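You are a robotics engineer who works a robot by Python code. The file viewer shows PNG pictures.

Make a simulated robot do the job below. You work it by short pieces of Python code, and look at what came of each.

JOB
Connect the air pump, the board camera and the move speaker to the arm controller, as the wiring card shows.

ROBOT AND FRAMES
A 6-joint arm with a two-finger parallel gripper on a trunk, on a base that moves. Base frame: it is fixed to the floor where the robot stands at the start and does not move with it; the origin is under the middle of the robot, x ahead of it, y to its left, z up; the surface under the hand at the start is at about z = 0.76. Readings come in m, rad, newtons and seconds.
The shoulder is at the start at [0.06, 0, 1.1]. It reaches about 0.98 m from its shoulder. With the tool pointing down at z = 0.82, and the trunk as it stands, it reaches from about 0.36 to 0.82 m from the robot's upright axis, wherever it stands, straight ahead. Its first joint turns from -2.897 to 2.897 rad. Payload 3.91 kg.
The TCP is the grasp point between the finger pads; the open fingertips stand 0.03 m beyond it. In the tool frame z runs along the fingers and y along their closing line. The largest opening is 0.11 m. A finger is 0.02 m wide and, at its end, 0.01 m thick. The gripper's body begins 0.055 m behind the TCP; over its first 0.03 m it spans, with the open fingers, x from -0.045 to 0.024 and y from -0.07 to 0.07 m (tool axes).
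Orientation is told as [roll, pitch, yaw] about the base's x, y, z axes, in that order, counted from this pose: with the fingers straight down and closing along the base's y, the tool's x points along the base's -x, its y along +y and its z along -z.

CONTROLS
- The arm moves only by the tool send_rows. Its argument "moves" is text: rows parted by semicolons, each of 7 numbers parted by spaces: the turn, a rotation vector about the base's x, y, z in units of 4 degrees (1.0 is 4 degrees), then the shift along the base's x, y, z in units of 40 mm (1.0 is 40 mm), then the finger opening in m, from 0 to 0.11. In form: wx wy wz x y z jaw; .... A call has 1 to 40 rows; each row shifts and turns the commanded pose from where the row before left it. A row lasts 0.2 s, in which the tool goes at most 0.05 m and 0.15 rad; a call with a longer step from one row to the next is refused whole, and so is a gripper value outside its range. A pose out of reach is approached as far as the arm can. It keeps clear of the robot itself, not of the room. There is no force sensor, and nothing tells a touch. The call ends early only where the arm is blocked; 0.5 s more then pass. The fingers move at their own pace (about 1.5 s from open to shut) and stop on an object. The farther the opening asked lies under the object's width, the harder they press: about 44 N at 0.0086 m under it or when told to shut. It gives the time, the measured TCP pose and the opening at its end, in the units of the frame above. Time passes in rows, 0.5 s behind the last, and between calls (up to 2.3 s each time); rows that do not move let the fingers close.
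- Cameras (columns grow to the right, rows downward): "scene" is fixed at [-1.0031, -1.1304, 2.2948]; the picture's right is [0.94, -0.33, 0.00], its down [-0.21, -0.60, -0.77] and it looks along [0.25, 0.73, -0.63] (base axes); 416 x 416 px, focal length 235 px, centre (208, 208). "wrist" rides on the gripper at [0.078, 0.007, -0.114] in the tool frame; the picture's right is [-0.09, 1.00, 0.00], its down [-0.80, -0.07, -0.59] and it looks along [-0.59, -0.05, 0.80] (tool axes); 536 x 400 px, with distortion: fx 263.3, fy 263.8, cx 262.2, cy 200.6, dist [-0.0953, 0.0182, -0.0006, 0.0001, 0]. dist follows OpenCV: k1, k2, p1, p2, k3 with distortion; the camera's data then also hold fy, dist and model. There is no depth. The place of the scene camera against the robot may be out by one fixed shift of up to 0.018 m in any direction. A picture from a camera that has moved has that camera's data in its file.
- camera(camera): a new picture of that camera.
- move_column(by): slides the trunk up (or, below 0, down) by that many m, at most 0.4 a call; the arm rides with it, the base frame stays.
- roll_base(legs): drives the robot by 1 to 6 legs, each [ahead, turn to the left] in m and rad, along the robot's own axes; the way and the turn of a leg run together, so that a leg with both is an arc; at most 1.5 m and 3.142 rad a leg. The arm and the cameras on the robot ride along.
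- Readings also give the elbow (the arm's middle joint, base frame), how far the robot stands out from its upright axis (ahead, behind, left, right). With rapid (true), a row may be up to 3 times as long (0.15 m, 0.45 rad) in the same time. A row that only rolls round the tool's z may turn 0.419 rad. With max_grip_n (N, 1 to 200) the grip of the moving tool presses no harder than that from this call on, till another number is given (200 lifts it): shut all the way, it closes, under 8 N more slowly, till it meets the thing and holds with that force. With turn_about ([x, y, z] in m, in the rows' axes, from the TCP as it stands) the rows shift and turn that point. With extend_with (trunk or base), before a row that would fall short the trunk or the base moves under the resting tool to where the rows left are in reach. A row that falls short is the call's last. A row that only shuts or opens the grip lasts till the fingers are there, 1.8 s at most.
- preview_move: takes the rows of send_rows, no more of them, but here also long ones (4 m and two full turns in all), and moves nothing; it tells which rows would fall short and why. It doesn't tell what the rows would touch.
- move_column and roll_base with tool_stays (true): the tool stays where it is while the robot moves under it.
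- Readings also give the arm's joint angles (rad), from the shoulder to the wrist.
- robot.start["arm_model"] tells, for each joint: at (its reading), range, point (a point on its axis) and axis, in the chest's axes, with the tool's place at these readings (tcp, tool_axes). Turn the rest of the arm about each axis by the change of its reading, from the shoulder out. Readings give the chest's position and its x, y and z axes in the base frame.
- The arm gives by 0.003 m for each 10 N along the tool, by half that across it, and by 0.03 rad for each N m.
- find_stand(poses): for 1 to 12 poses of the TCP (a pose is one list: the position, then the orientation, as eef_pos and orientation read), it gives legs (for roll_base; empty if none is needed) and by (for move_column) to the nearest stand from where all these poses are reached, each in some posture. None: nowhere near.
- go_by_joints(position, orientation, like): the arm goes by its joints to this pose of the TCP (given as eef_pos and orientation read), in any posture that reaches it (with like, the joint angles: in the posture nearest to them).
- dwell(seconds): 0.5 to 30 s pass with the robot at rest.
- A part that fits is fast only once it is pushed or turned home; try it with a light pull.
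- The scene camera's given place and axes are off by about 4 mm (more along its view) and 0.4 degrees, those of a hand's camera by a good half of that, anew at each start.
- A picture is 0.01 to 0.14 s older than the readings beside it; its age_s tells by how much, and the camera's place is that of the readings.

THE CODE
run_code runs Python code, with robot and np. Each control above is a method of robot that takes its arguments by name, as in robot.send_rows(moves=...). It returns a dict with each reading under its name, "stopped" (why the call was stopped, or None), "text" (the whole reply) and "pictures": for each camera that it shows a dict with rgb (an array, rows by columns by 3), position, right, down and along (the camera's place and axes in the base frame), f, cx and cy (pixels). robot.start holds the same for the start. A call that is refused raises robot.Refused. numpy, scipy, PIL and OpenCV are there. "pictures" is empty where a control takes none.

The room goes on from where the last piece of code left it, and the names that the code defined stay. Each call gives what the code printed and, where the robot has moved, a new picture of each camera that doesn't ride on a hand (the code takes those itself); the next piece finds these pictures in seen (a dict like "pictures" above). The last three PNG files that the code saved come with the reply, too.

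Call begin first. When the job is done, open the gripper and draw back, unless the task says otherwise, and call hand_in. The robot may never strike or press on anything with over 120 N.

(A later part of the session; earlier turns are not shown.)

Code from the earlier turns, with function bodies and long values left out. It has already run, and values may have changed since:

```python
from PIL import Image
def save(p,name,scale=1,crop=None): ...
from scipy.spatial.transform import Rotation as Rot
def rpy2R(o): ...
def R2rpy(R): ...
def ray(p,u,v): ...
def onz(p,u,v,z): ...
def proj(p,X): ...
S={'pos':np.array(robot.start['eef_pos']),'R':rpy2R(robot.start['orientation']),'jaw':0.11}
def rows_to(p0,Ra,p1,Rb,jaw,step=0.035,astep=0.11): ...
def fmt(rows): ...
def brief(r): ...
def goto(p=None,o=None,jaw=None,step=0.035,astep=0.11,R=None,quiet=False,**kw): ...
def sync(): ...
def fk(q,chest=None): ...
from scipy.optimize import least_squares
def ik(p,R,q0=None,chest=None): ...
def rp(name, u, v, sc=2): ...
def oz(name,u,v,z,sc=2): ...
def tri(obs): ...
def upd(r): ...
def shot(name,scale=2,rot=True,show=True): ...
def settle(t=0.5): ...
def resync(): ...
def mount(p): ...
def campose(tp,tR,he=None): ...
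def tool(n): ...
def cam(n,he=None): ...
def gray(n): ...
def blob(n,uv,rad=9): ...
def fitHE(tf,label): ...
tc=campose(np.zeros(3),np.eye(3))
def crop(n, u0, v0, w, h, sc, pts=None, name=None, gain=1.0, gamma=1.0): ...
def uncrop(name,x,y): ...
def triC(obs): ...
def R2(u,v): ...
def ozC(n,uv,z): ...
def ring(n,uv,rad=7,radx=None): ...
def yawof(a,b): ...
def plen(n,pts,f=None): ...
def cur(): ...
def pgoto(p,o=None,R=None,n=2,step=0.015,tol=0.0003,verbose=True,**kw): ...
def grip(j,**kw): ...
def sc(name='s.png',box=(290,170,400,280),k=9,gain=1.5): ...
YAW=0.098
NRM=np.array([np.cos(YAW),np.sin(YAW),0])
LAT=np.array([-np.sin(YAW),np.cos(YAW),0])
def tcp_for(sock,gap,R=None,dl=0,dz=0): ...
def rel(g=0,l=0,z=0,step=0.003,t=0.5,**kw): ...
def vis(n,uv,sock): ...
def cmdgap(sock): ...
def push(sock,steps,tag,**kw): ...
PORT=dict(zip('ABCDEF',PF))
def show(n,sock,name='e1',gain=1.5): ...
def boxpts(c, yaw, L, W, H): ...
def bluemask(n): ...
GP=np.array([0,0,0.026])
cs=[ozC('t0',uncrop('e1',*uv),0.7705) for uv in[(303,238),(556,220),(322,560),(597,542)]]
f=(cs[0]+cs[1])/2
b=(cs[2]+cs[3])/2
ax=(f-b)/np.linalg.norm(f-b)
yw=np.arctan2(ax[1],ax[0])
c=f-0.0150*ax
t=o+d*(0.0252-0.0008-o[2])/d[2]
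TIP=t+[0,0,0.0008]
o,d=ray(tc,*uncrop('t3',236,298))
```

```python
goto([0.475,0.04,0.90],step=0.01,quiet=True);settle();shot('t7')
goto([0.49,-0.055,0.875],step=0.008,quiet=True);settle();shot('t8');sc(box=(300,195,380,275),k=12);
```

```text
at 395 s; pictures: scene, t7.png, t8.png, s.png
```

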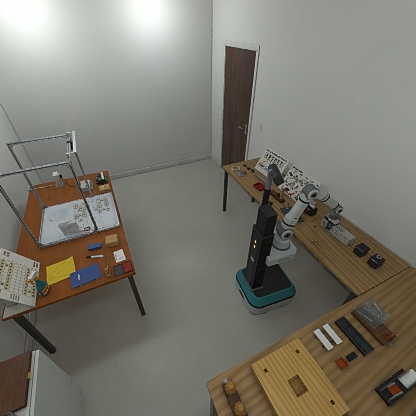

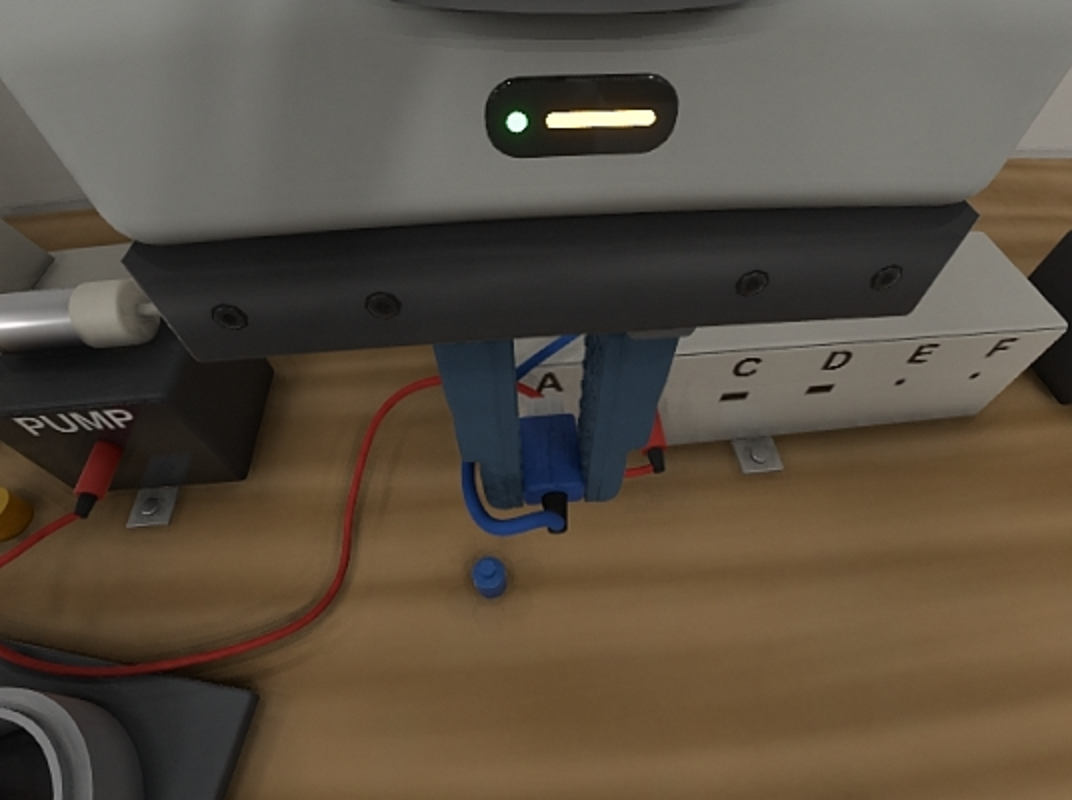

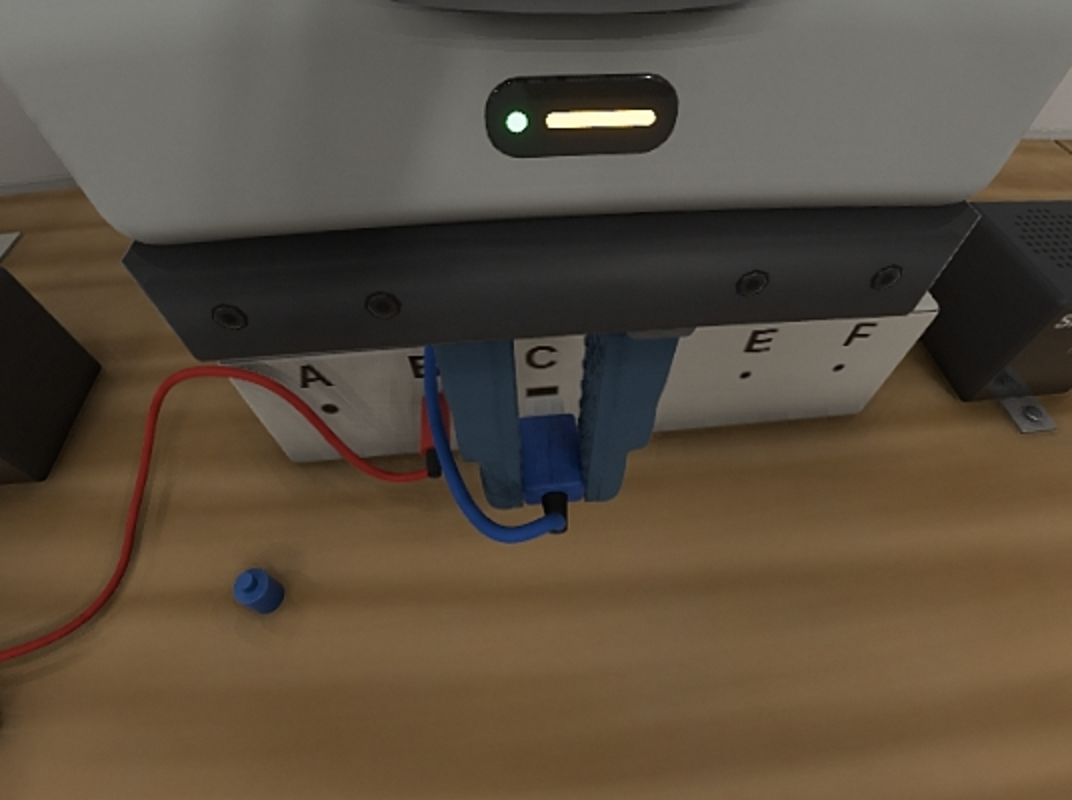

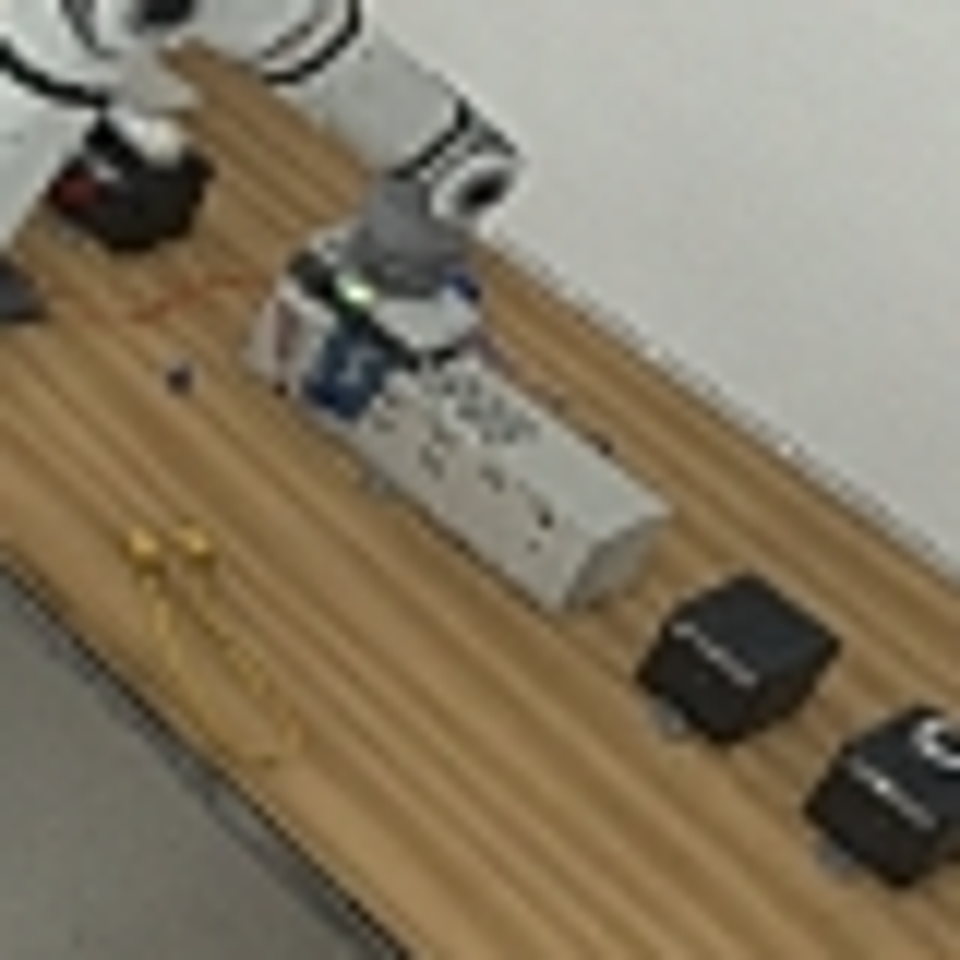

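```python
def portfix(n,keys,extra={},verbose=True):
    tp,tR=tool(n);c=cam(n);obs=dict(extra)
    for k in keys:
        b=blob(n,proj(c,PORT[k])[0],rad=8)
        if b is not None: obs[k]=b
    ctr=PORT['C'];u=(PORT['A']-PORT['F']);u/=np.linalg.norm(u)
    mod={k:ctr+u*0.046*(2-i) for i,k in enumerate('ABCDEF')}
    def pose(x): return tp+x[:3],Rot.from_rotvec(x[3:]).as_matrix()@tR
    def f(x):
        cc=campose(*pose(x));return np.concatenate([(proj(cc,mod[k])[0]-b)/0.15 for k,b in obs.items()]+[x[:3]/0.002,x[3:]/0.004])
    s=least_squares(f,np.zeros(6),x_scale=0.001);p_,R_=pose(s.x)
    if verbose: print('seen',list(obs),'res px',(s.fun[:-6]*0.15).round(2),'rpy',R2rpy(R_))
    return p_,R_,mod
def report(n,k,keys,extra={}):
    p_,R_,mod=portfix(n,keys,extra);d=p_+R_@TIP-mod[k];print('tip: gap %.2f lat %.2f z %.2f'%(-d@NRM*1e3,d@LAT*1e3,d[2]*1e3));return d
YAW=0.101;NRM=np.array([np.cos(YAW),np.sin(YAW),0]);LAT=np.array([-np.sin(YAW),np.cos(YAW),0])
pgoto(tcp_for(PORT['C'],0.015),[0,0,YAW],step=0.006,n=1)
shot('u0');show('u0',PORT['C']);report('u0','C','ACDEF');
```

```text
at [ 0.5116 -0.0551  0.8295] err mm [-0.47  0.33 -0.81] ang [0.003 0.003 0.002] open 0.0169
tip rel socket (gap,lat,z) mm [15.51  0.5  -0.89]
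seen ['A', 'C', 'D', 'E', 'F'] res px [ 0.19  0.02 -1.98  0.12  3.25 -0.28 -1.35  0.12 -0.15  0.02] rpy [-0.0144  0.0026  0.0875]
tip: gap 14.49 lat 1.24 z -1.43
at 398 s; pictures: scene, u0.png, e1.png
```

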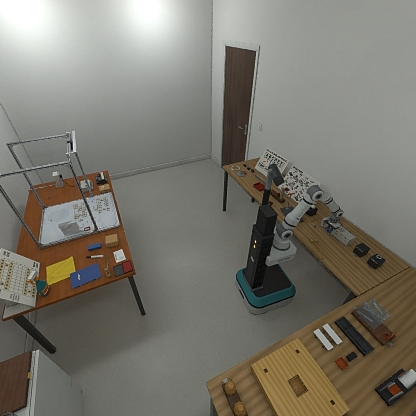

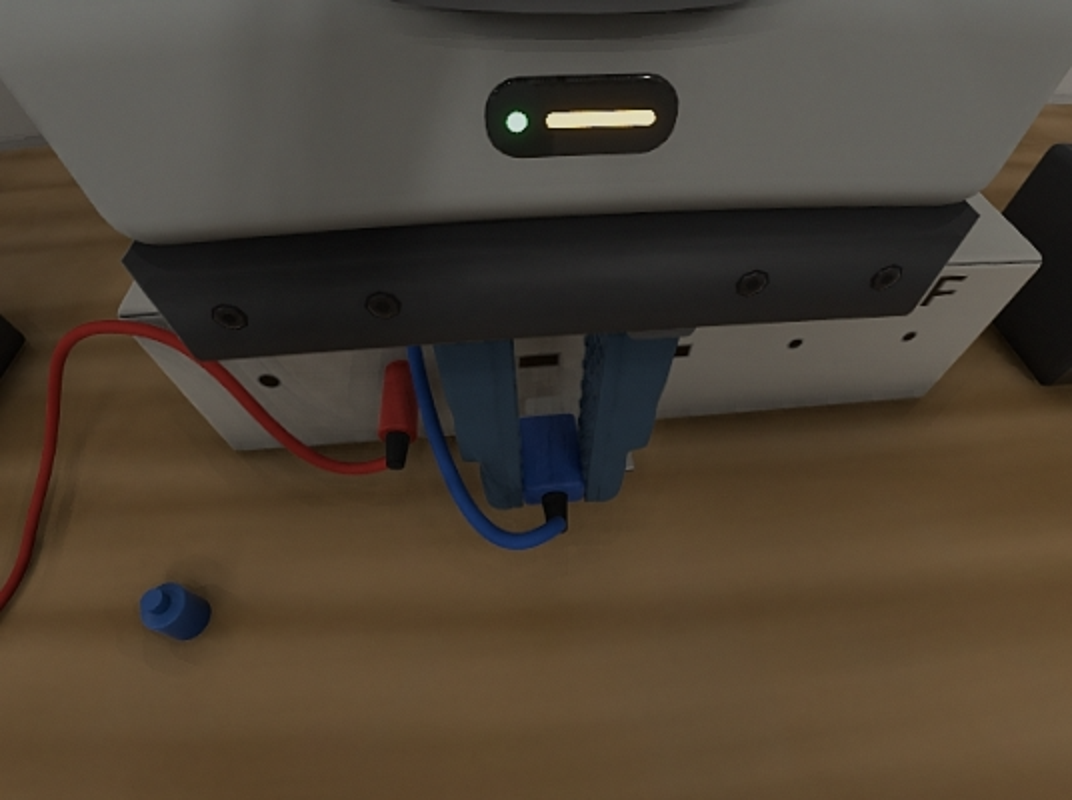

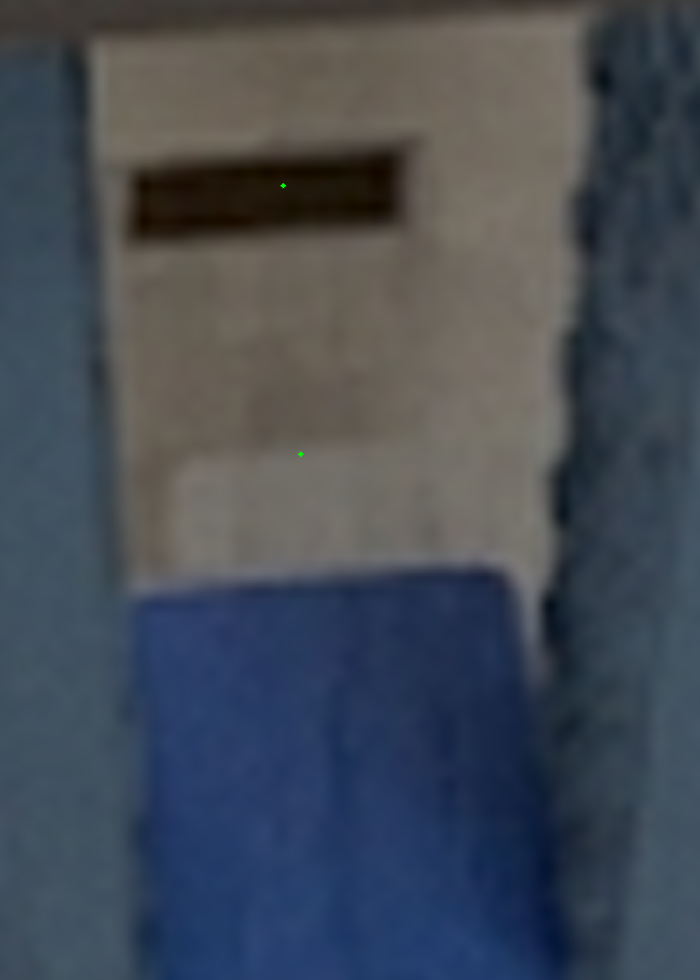

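```python
d=report('u0','C','ACEF')
rel((-d@NRM)-0.005,-d@LAT,-d[2])
shot('u1',show=False);show('u1',PORT['C']);d=report('u1','C','ACEF')
```

```text
seen ['A', 'C', 'E', 'F'] res px [-0.03  0.02  0.06 -0.04 -0.04  0.02  0.   -0.01] rpy [0.0009 0.0027 0.1005]
tip: gap 15.36 lat -0.24 z -0.38
tip rel socket (gap,lat,z) mm [ 4.6   0.42 -0.15]
seen ['A', 'C', 'E', 'F'] res px [-0.03 -0.02  0.07  0.04 -0.07  0.01  0.02 -0.03] rpy [0.001  0.0008 0.1004]
tip: gap 4.82 lat 0.00 z 0.17
at 400 s; pictures: scene, e1.png
```

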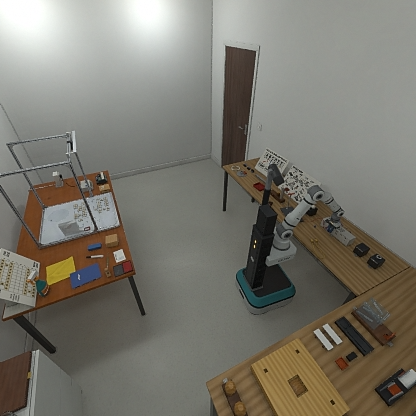

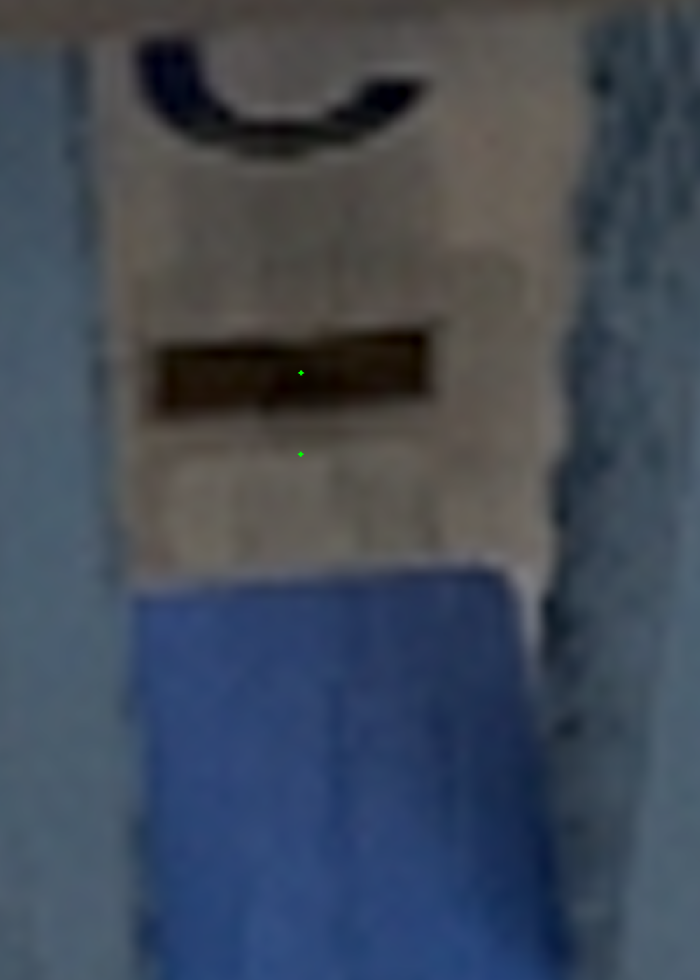

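```python
def push2(k,keys,steps,tag):
    ims=[]
    for i,g in enumerate(steps):
        r=rel(g,0,0,step=0.001);n=tag+str(i);shot(n,show=False)
        print('cmd gap %.1f'%cmdgap(PORT[k]),'open',S['last']['opening'],end=' ');ims.append(show(n,PORT[k],None)[:,110:570]);report(n,k,keys)
        if r['stopped']:break
    Image.fromarray(np.hstack(ims)).save('e1.png')
push2('C','AEF',[0.005,0.002,0.002],'v')
```

```text
cmd gap -0.4 open 0.0169 tip rel socket (gap,lat,z) mm [-0.71  0.16  0.07]
seen ['A', 'E', 'F'] res px [-0.   -0.    0.01 -0.01 -0.01  0.01] rpy [0.0016 0.0008 0.1008]
tip: gap -0.31 lat -0.02 z 0.33
cmd gap -2.4 open 0.0169 tip rel socket (gap,lat,z) mm [-2.12  0.9   0.14]
seen ['A', 'E', 'F'] res px [-0.    0.01  0.02  0.   -0.02 -0.01] rpy [0.0033 0.0037 0.1024]
tip: gap -1.88 lat -0.11 z 0.36
cmd gap -4.4 open 0.0169 tip rel socket (gap,lat,z) mm [-2.8   0.36 -0.18]
seen ['A', 'E', 'F'] res px [-0.   -0.    0.01  0.01 -0.01 -0.01] rpy [0.002  0.0058 0.1006]
tip: gap -2.79 lat -0.35 z 0.36
at 404 s; pictures: scene, e1.png
```

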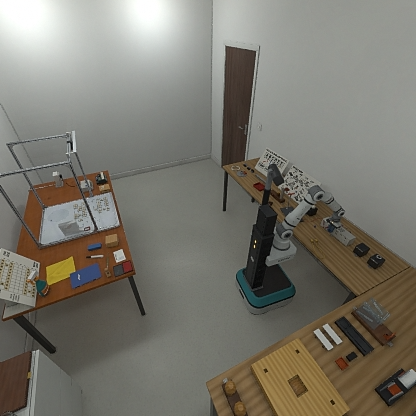

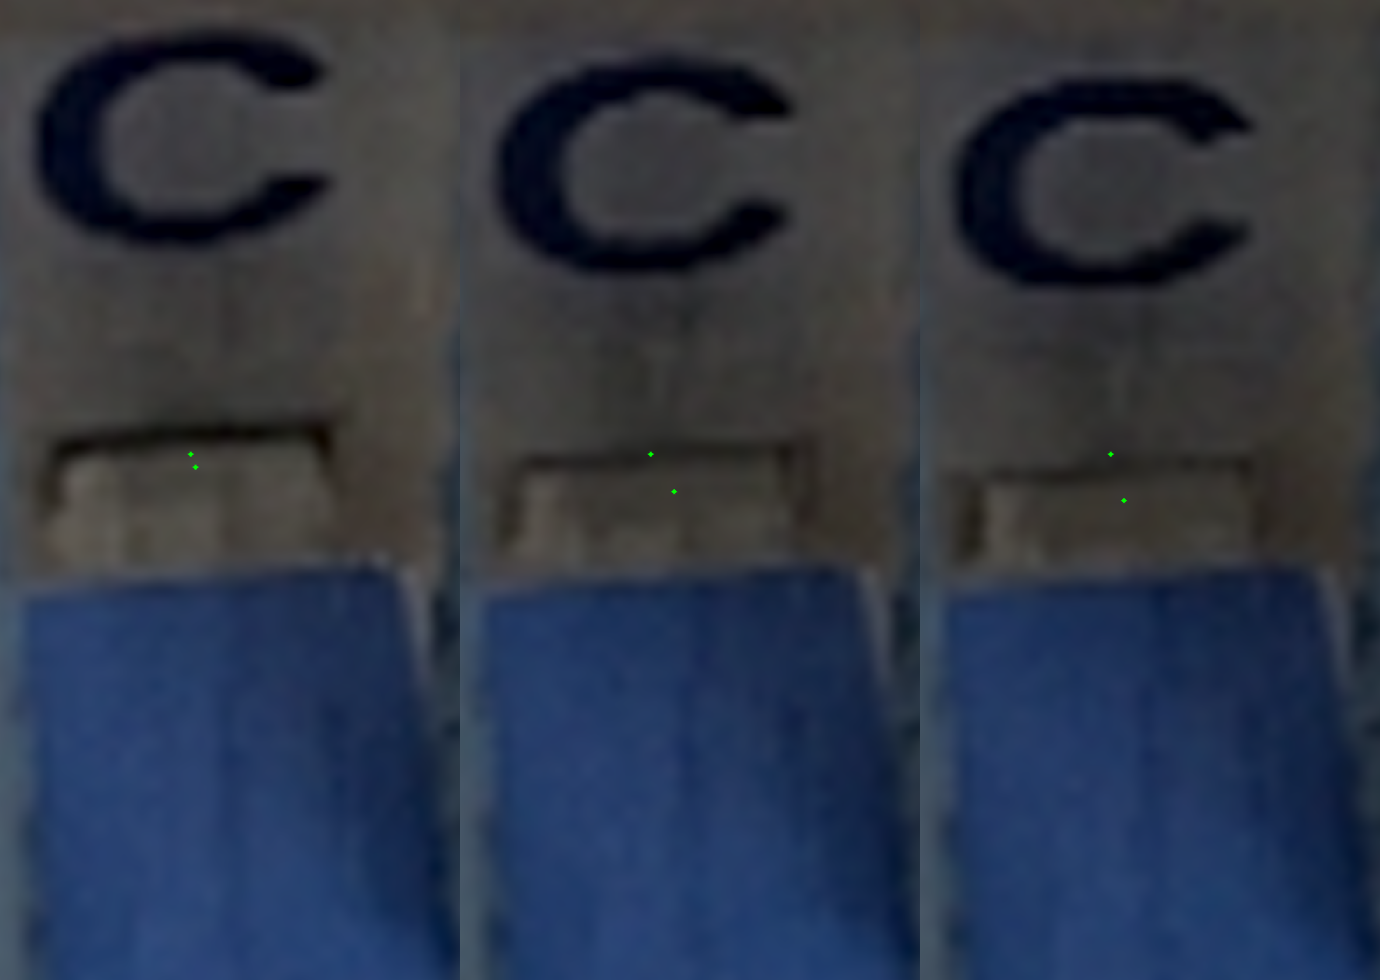

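```python
push2('C','AEF',[0.002,0.002,0.002],'w')
```

```text
cmd gap -6.4 open 0.0169 tip rel socket (gap,lat,z) mm [-4.37  0.2  -1.27]
seen ['A', 'E', 'F'] res px [ 0.   -0.   -0.    0.02 -0.   -0.01] rpy [-0.001   0.0075  0.1014]
tip: gap -3.96 lat -0.26 z 0.32
cmd gap -8.4 open 0.0169 tip rel socket (gap,lat,z) mm [-5.63  0.77 -0.73]
seen ['A', 'E', 'F'] res px [-0.   -0.01  0.01  0.03 -0.01 -0.02] rpy [-0.0012  0.0105  0.1013]
tip: gap -5.11 lat -0.24 z 0.29
cmd gap -10.4 open 0.0169 tip rel socket (gap,lat,z) mm [-5.69  0.73 -1.87]
seen ['A', 'E', 'F'] res px [-0.   -0.01  0.02  0.04 -0.02 -0.03] rpy [-0.0009  0.0143  0.1013]
tip: gap -5.64 lat -0.23 z 0.28
at 408 s; pictures: scene, e1.png
```

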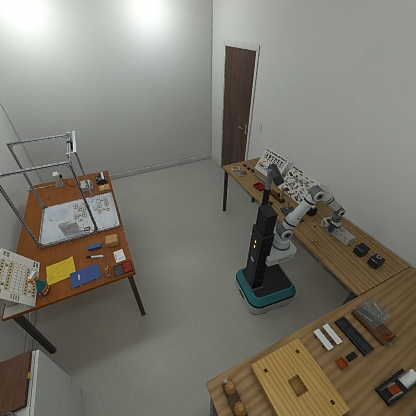

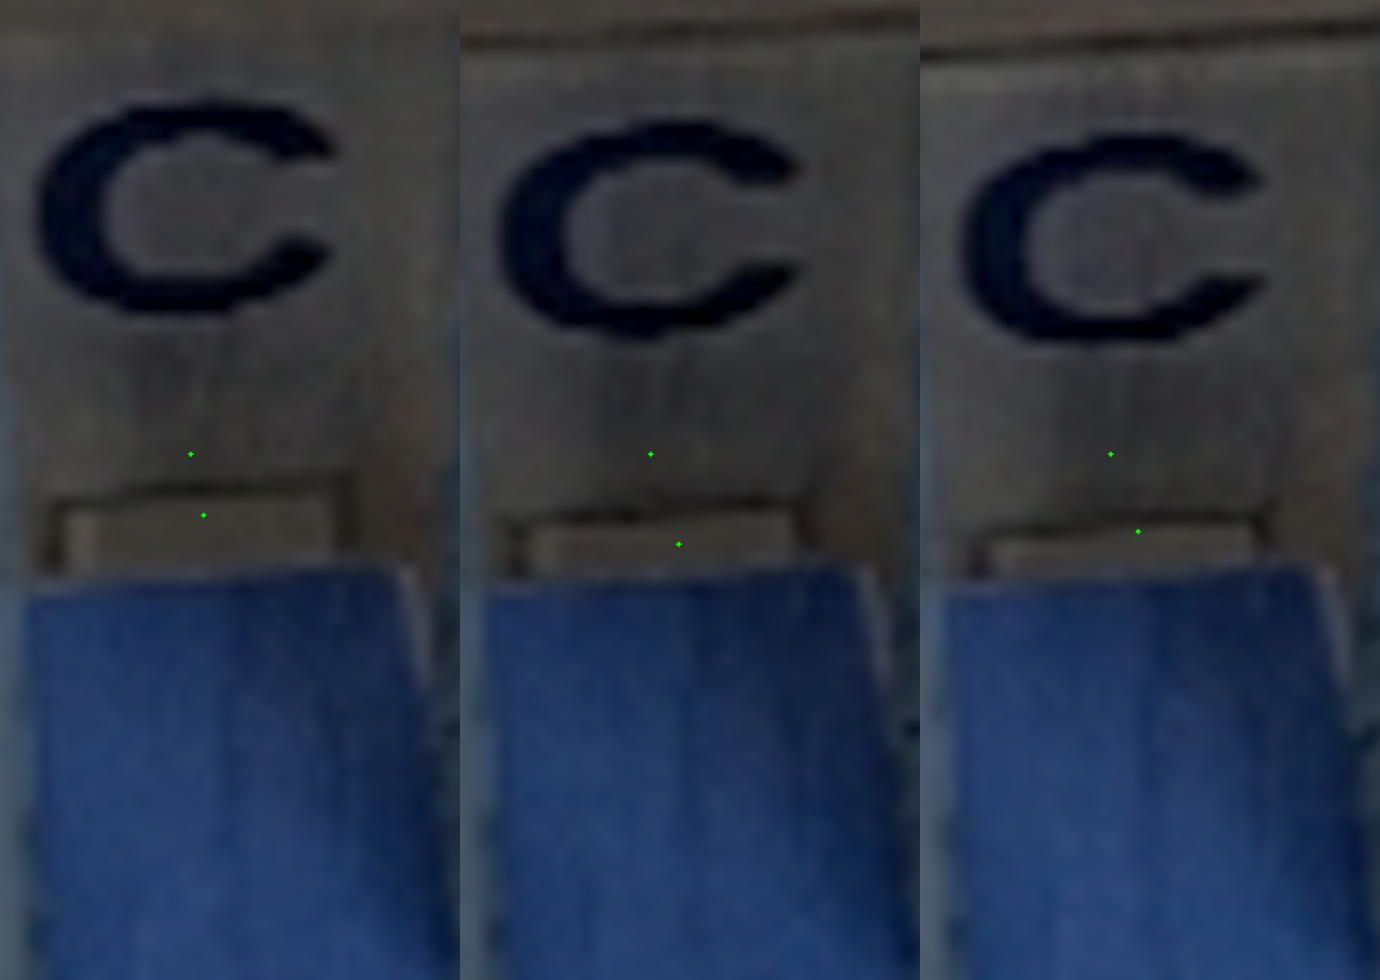

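```python
tipc=S['pos']+S['R']@TIP;Rn=Rot.from_rotvec(-0.008*LAT).as_matrix()@S['R']
goto(tipc-Rn@TIP,R=Rn,quiet=True)
push2('C','AEF',[0.0012,0.0015,0.0015],'x')
```

```text
cmd gap -11.6 open 0.0169 tip rel socket (gap,lat,z) mm [-8.8   0.62 -1.57]
seen ['A', 'E', 'F'] res px [ 0.   -0.   -0.    0.02 -0.01 -0.01] rpy [-0.0001  0.0022  0.101 ]
tip: gap -8.41 lat -0.16 z 0.34
cmd gap -13.1 open 0.0169 tip rel socket (gap,lat,z) mm [-9.7   1.44 -0.91]
seen ['A', 'E', 'F'] res px [-0.    0.    0.01 -0.01 -0.01  0.  ] rpy [0.     0.0032 0.1018]
tip: gap -9.53 lat -0.13 z 0.28
cmd gap -14.6 open 0.0169 tip rel socket (gap,lat,z) mm [-9.9   1.08 -1.05]
seen ['A', 'E', 'F'] res px [ 0.    0.01  0.01 -0.   -0.01 -0.01] rpy [0.0003 0.0054 0.1018]
tip: gap -9.54 lat -0.14 z 0.27
at 411 s; pictures: scene, e1.png
```

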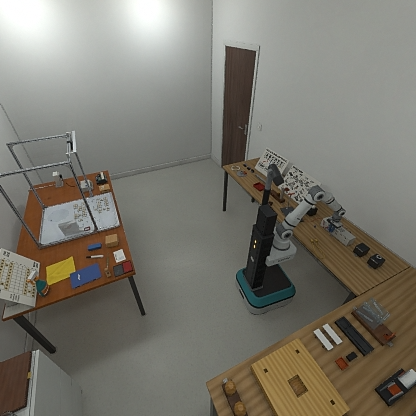

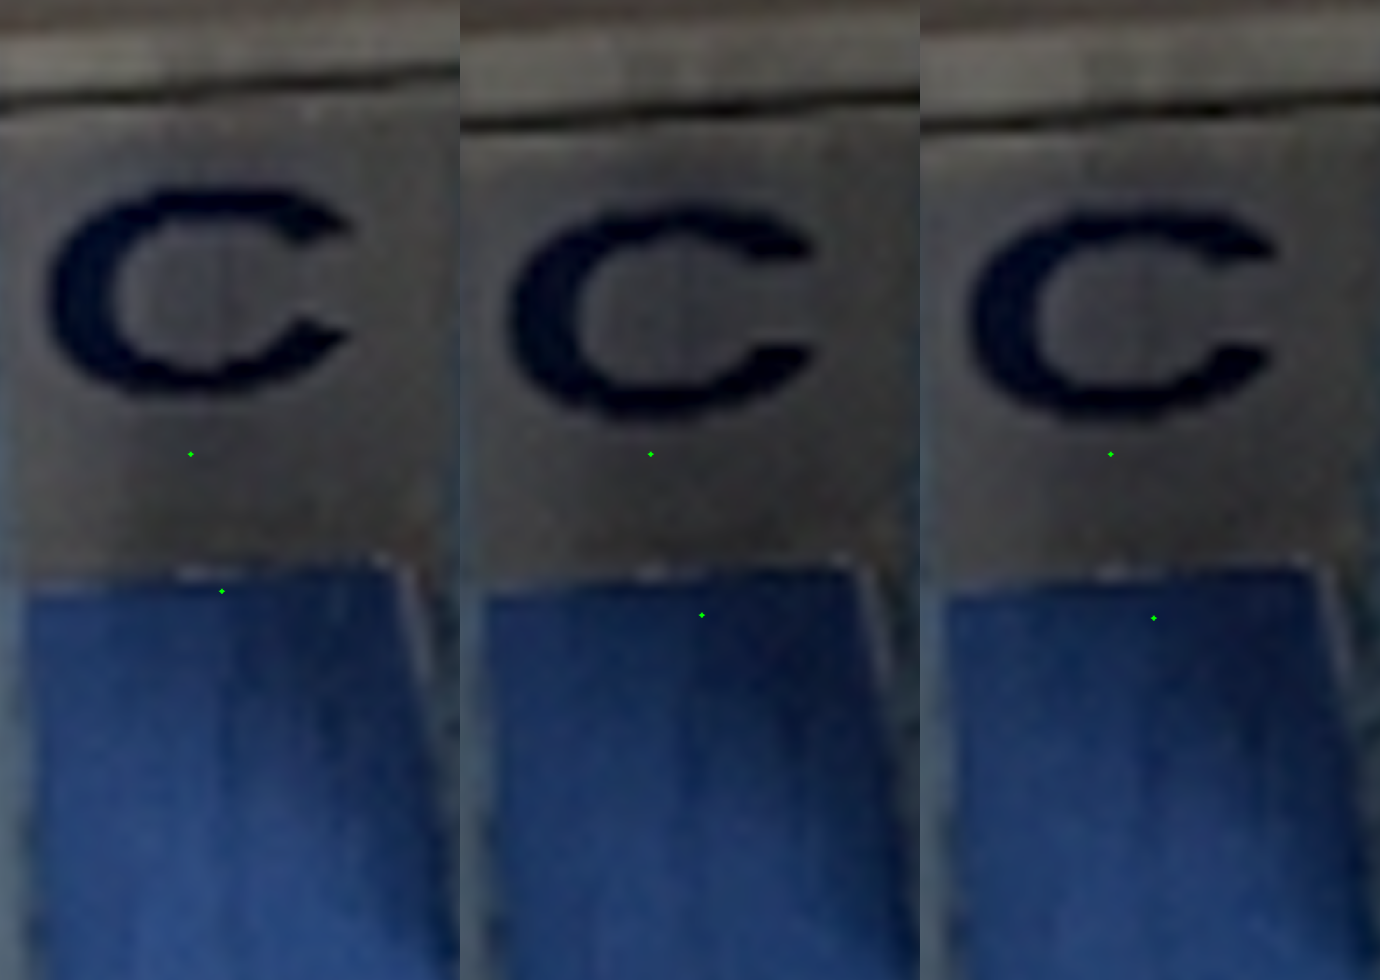

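```python
push2('C','AEF',[0.002],'y')
tipc=S['pos']+S['R']@TIP-0.0065*NRM;Rn=Rot.from_rotvec(0.008*LAT).as_matrix()@S['R']
goto(tipc-Rn@TIP,R=Rn,quiet=True,step=0.001)
push2('C','AEF',[0,-0.002,0.004],'y')
```

```text
cmd gap -16.6 open 0.0169 tip rel socket (gap,lat,z) mm [-9.79  1.11 -0.2 ]
seen ['A', 'E', 'F'] res px [-0.    0.    0.   -0.   -0.01  0.  ] rpy [0.0001 0.0084 0.1013]
tip: gap -9.56 lat -0.12 z 0.24
cmd gap -10.1 open 0.0169 tip rel socket (gap,lat,z) mm [-9.25  0.58 -0.65]
seen ['A', 'E', 'F'] res px [-0.    0.    0.01 -0.01 -0.01  0.01] rpy [-0.0022  0.0046  0.1027]
tip: gap -9.53 lat -0.15 z 0.31
cmd gap -8.1 open 0.0169 tip rel socket (gap,lat,z) mm [-9.39  0.7  -0.04]
seen ['A', 'E', 'F'] res px [-0.    0.    0.01 -0.01 -0.01  0.01] rpy [-0.0029 -0.0012  0.1026]
tip: gap -9.52 lat -0.15 z 0.33
cmd gap -12.1 open 0.0169 tip rel socket (gap,lat,z) mm [-9.04  0.18 -0.76]
seen ['A', 'E', 'F'] res px [ 0.   -0.   -0.   -0.    0.    0.01] rpy [-0.0023  0.0097  0.1024]
tip: gap -9.53 lat -0.15 z 0.25
at 417 s; pictures: scene, e1.png
```

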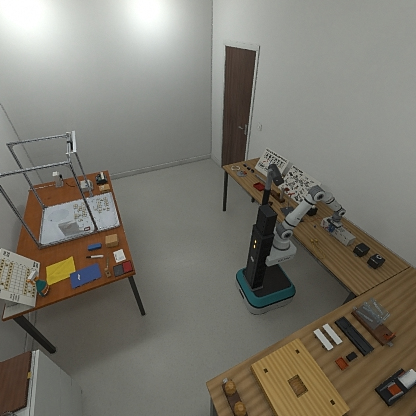

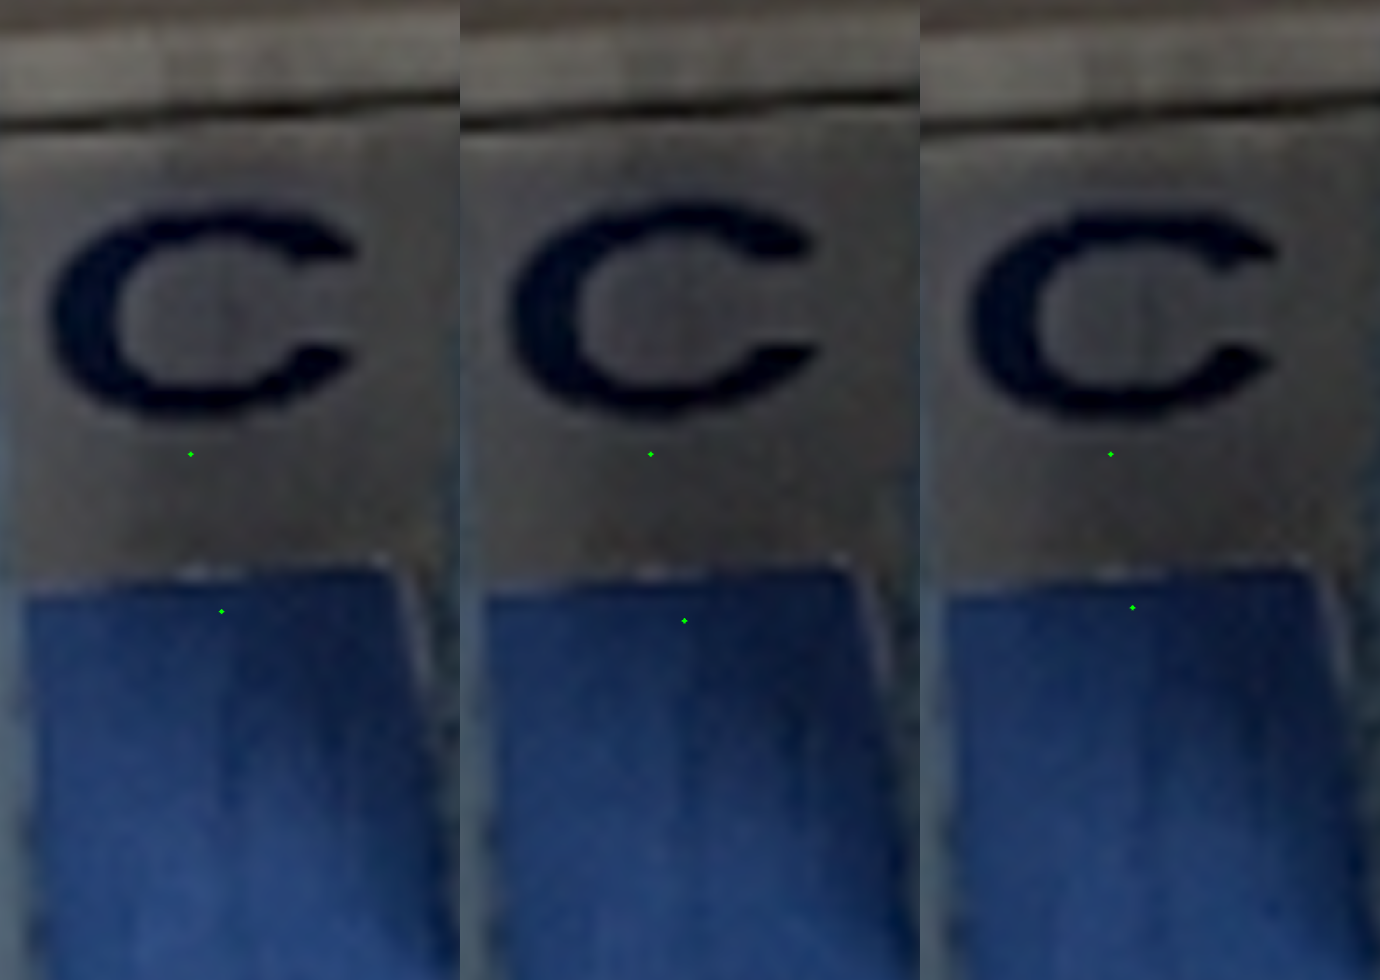

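```python
rel(-0.002,step=0.001)
grip(0.025)
goto(S['pos']+[0,0,0.06]-0.003*NRM,step=0.006,quiet=True);settle();shot('z0')
goto([0.56,-0.04,0.98],step=0.02,quiet=True)
goto([0.68,0.02,0.96],[0,0,0],jaw=0.06,step=0.02,quiet=True);settle();shot('z1')
```

```text
opening 0.0251
at 426 s; pictures: scene, z0.png, z1.png
```

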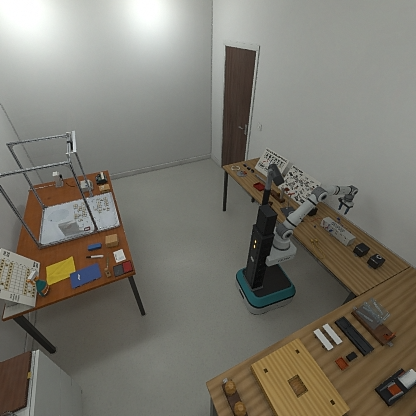

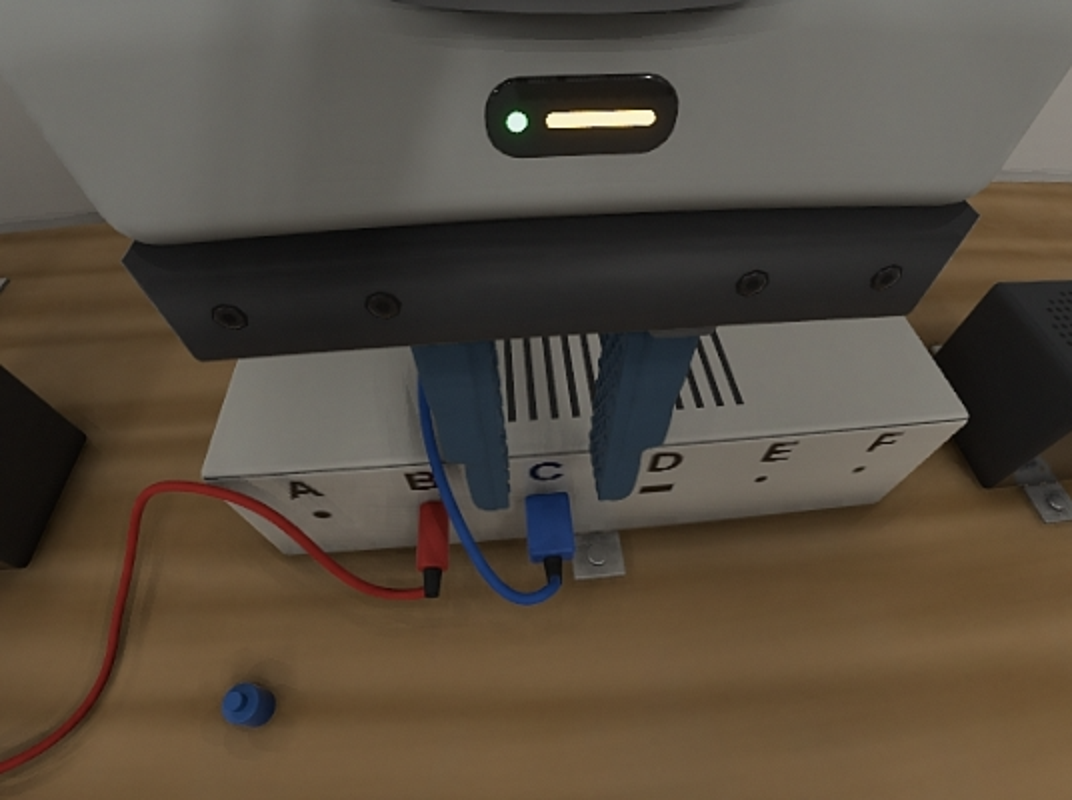

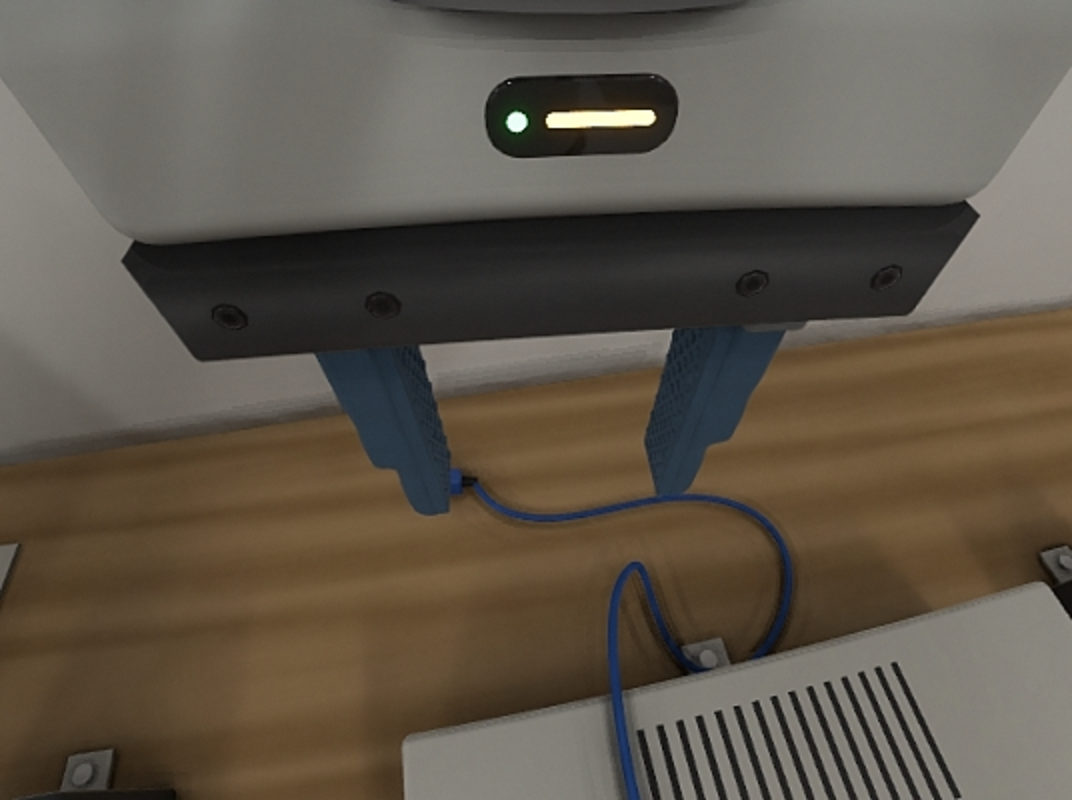

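```python
C=np.array([0.7643,0.0805,0.769]);yw=-0.17;Rg=rpy2R([0,-0.40,yw])
goto(C+[0,0,0.10]-Rg@GP,R=Rg,step=0.02,quiet=True);settle()
pgoto(C+[0,0,0.025]-Rg@GP,R=Rg,n=1,step=0.01,jaw=0.058);shot('aa0');print(S['last']['stands out'])
crop('aa0',*proj(cam('aa0'),C)[0],110,70,10,proj(cam('aa0'),C),'e1',gain=1.8);
```

```text
at [0.7535 0.0814 0.8179] err mm [-0.78 -0.8  -0.09] ang [-0.009  0.001 -0.004] open 0.0577
[0.78, 0.26, 0.263, 0.263]
at 431 s; pictures: scene, aa0.png, e1.png
```

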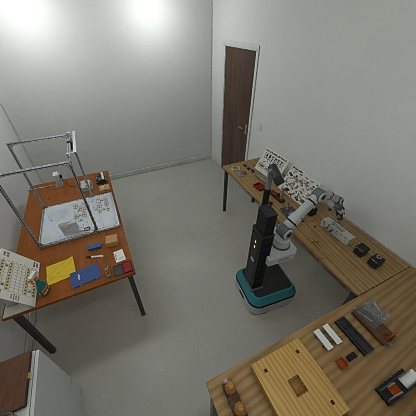

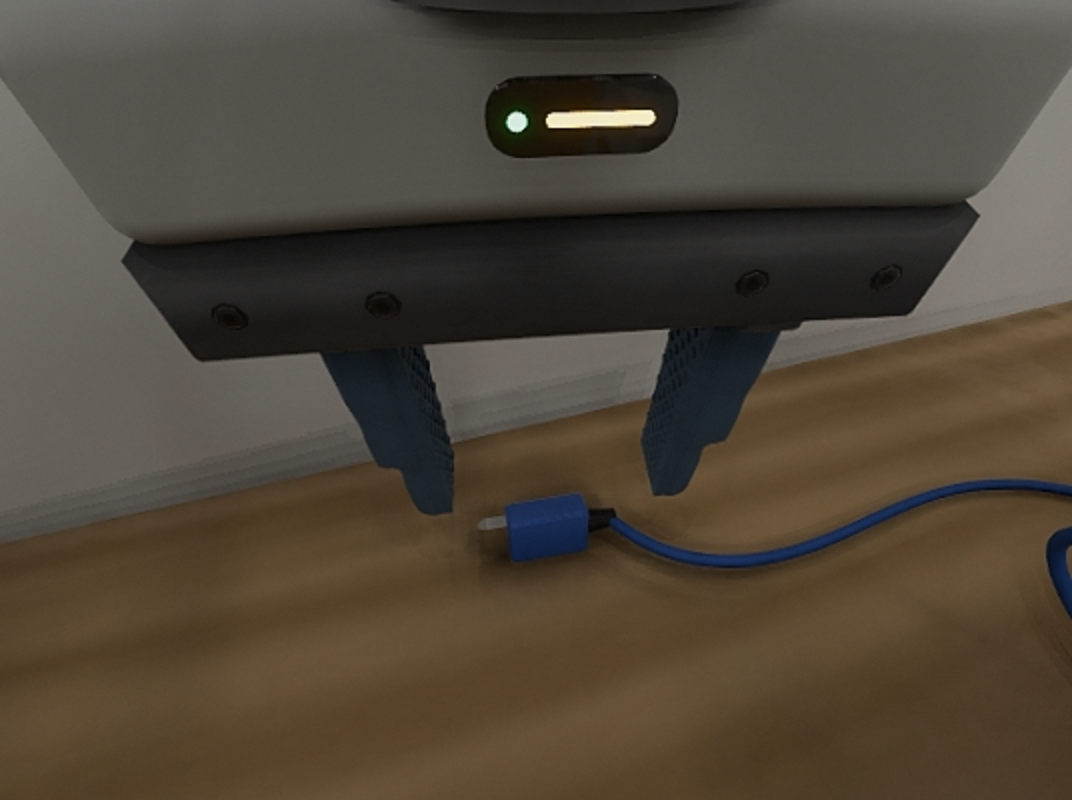

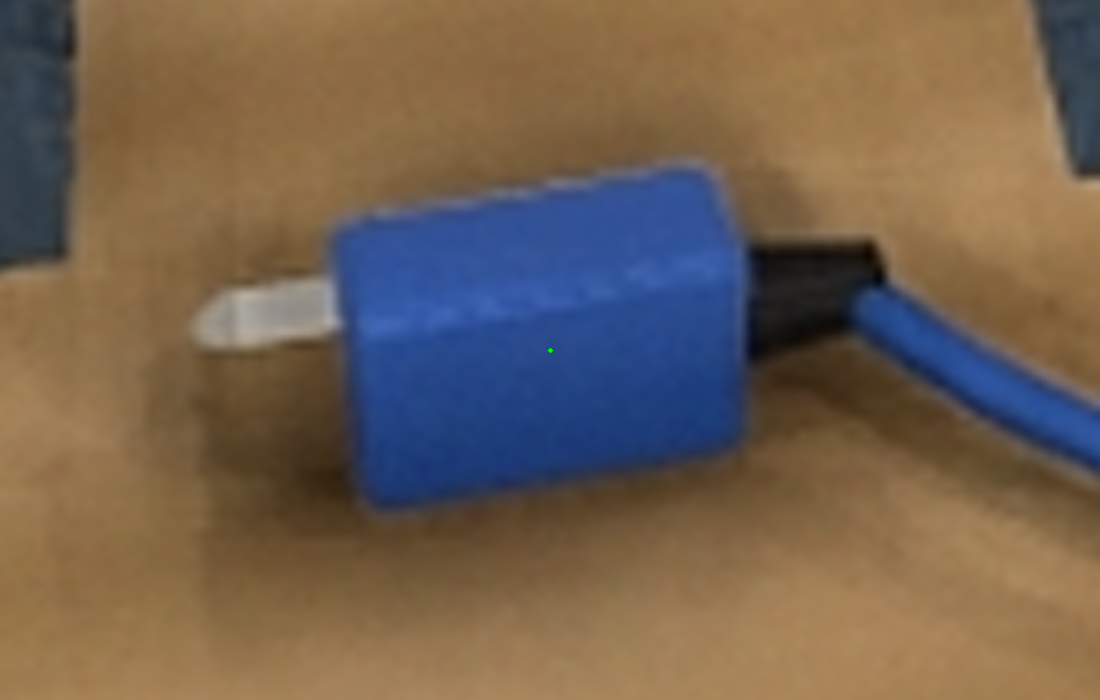

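```python
a=ozC('aa0',uncrop('e1',368,516),0.7605);b=ozC('aa0',uncrop('e1',745,452),0.7605);ax=(a-b)/np.linalg.norm(a-b);yw=np.arctan2(ax[1],ax[0])-np.pi/2
C=(a+b)/2+0.005*np.array([np.cos(yw),np.sin(yw),0]);C[2]=0.769;print(C,yw)
Rg=rpy2R([0,-0.40,yw])
pgoto(C+[0.002,0.0,0.010]-Rg@GP,R=Rg,n=1,step=0.005)
pgoto(C+[0.002,0.0,0.001]-Rg@GP,R=Rg,n=1,step=0.003);shot('s2',show=False)
grip(0.02,max_grip_n=20);settle();print(S['last']['opening'],cur()[0]);shot('s3',show=False)
goto(S['pos']+[0,0,0.03],step=0.006,quiet=True);settle();shot('s4',show=False)
Image.fromarray(np.vstack([crop(n,255,160,150,60,6,None,gain=1.8) for n in('s2','s3','s4')])).save('e1.png')
```

```text
[0.7657 0.0808 0.769 ] -0.06291799504767326
at [0.7572 0.0824 0.803 ] err mm [-0.42  1.04  0.08] ang [0.002 0.001 0.005] open 0.0577
at [0.7575 0.0806 0.794 ] err mm [-0.14 -0.77  0.06] ang [ 0.004  0.    -0.006] open 0.0577
opening 0.044
0.044 [0.7583 0.0807 0.793 ]
at 438 s; pictures: scene, e1.png
```

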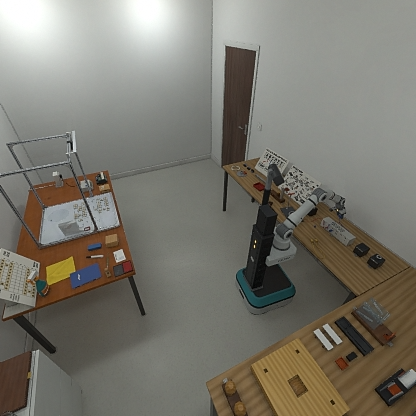

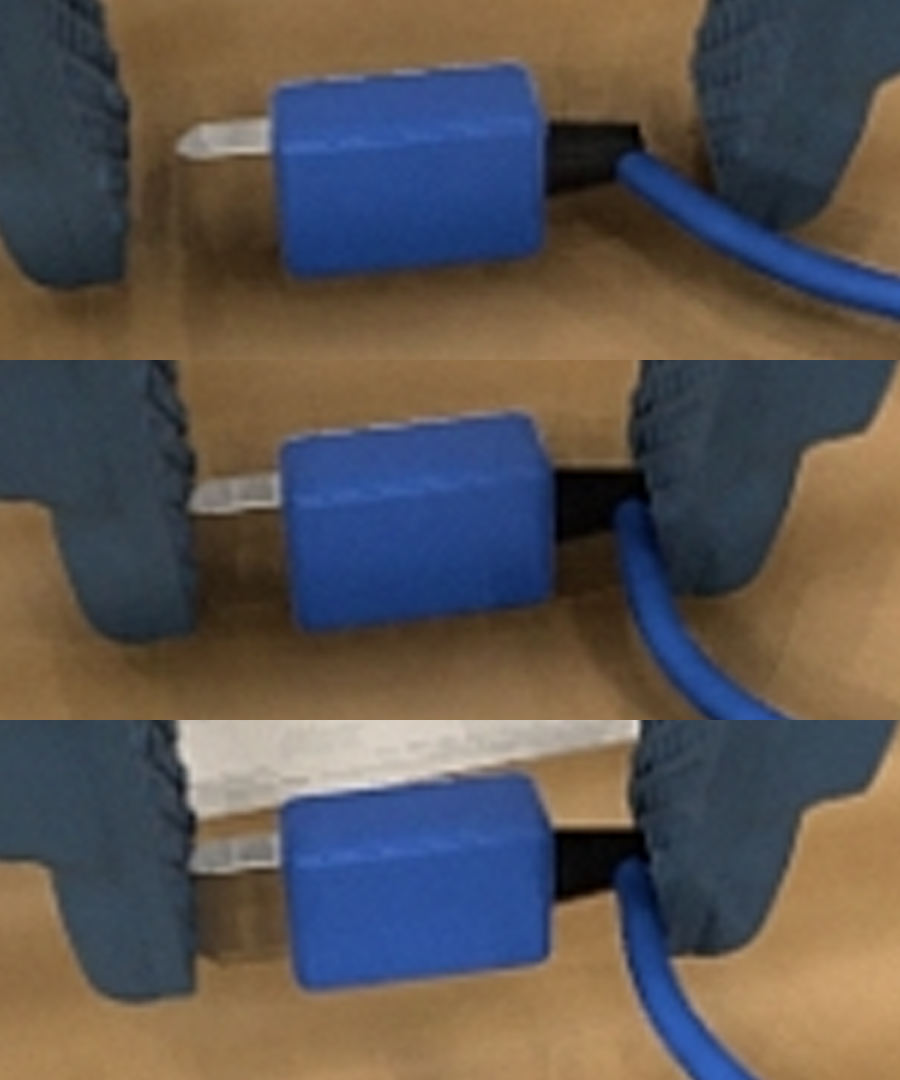

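```python
goto([0.70,0.02,1.0],[0,-0.33,-0.2],step=0.015,quiet=True)
goto([0.60,-0.08,1.22],[0,-0.2,-0.7],step=0.015,quiet=True);settle();sc('s1.png',box=(290,150,400,280),k=8)
goto([0.47,-0.22,1.22],[0,0,-1.47],step=0.015,quiet=True);settle();shot('aa1');sc(box=(290,150,400,280),k=8);
```

```text
at 450 s; pictures: scene, s1.png, aa1.png, s.png
```

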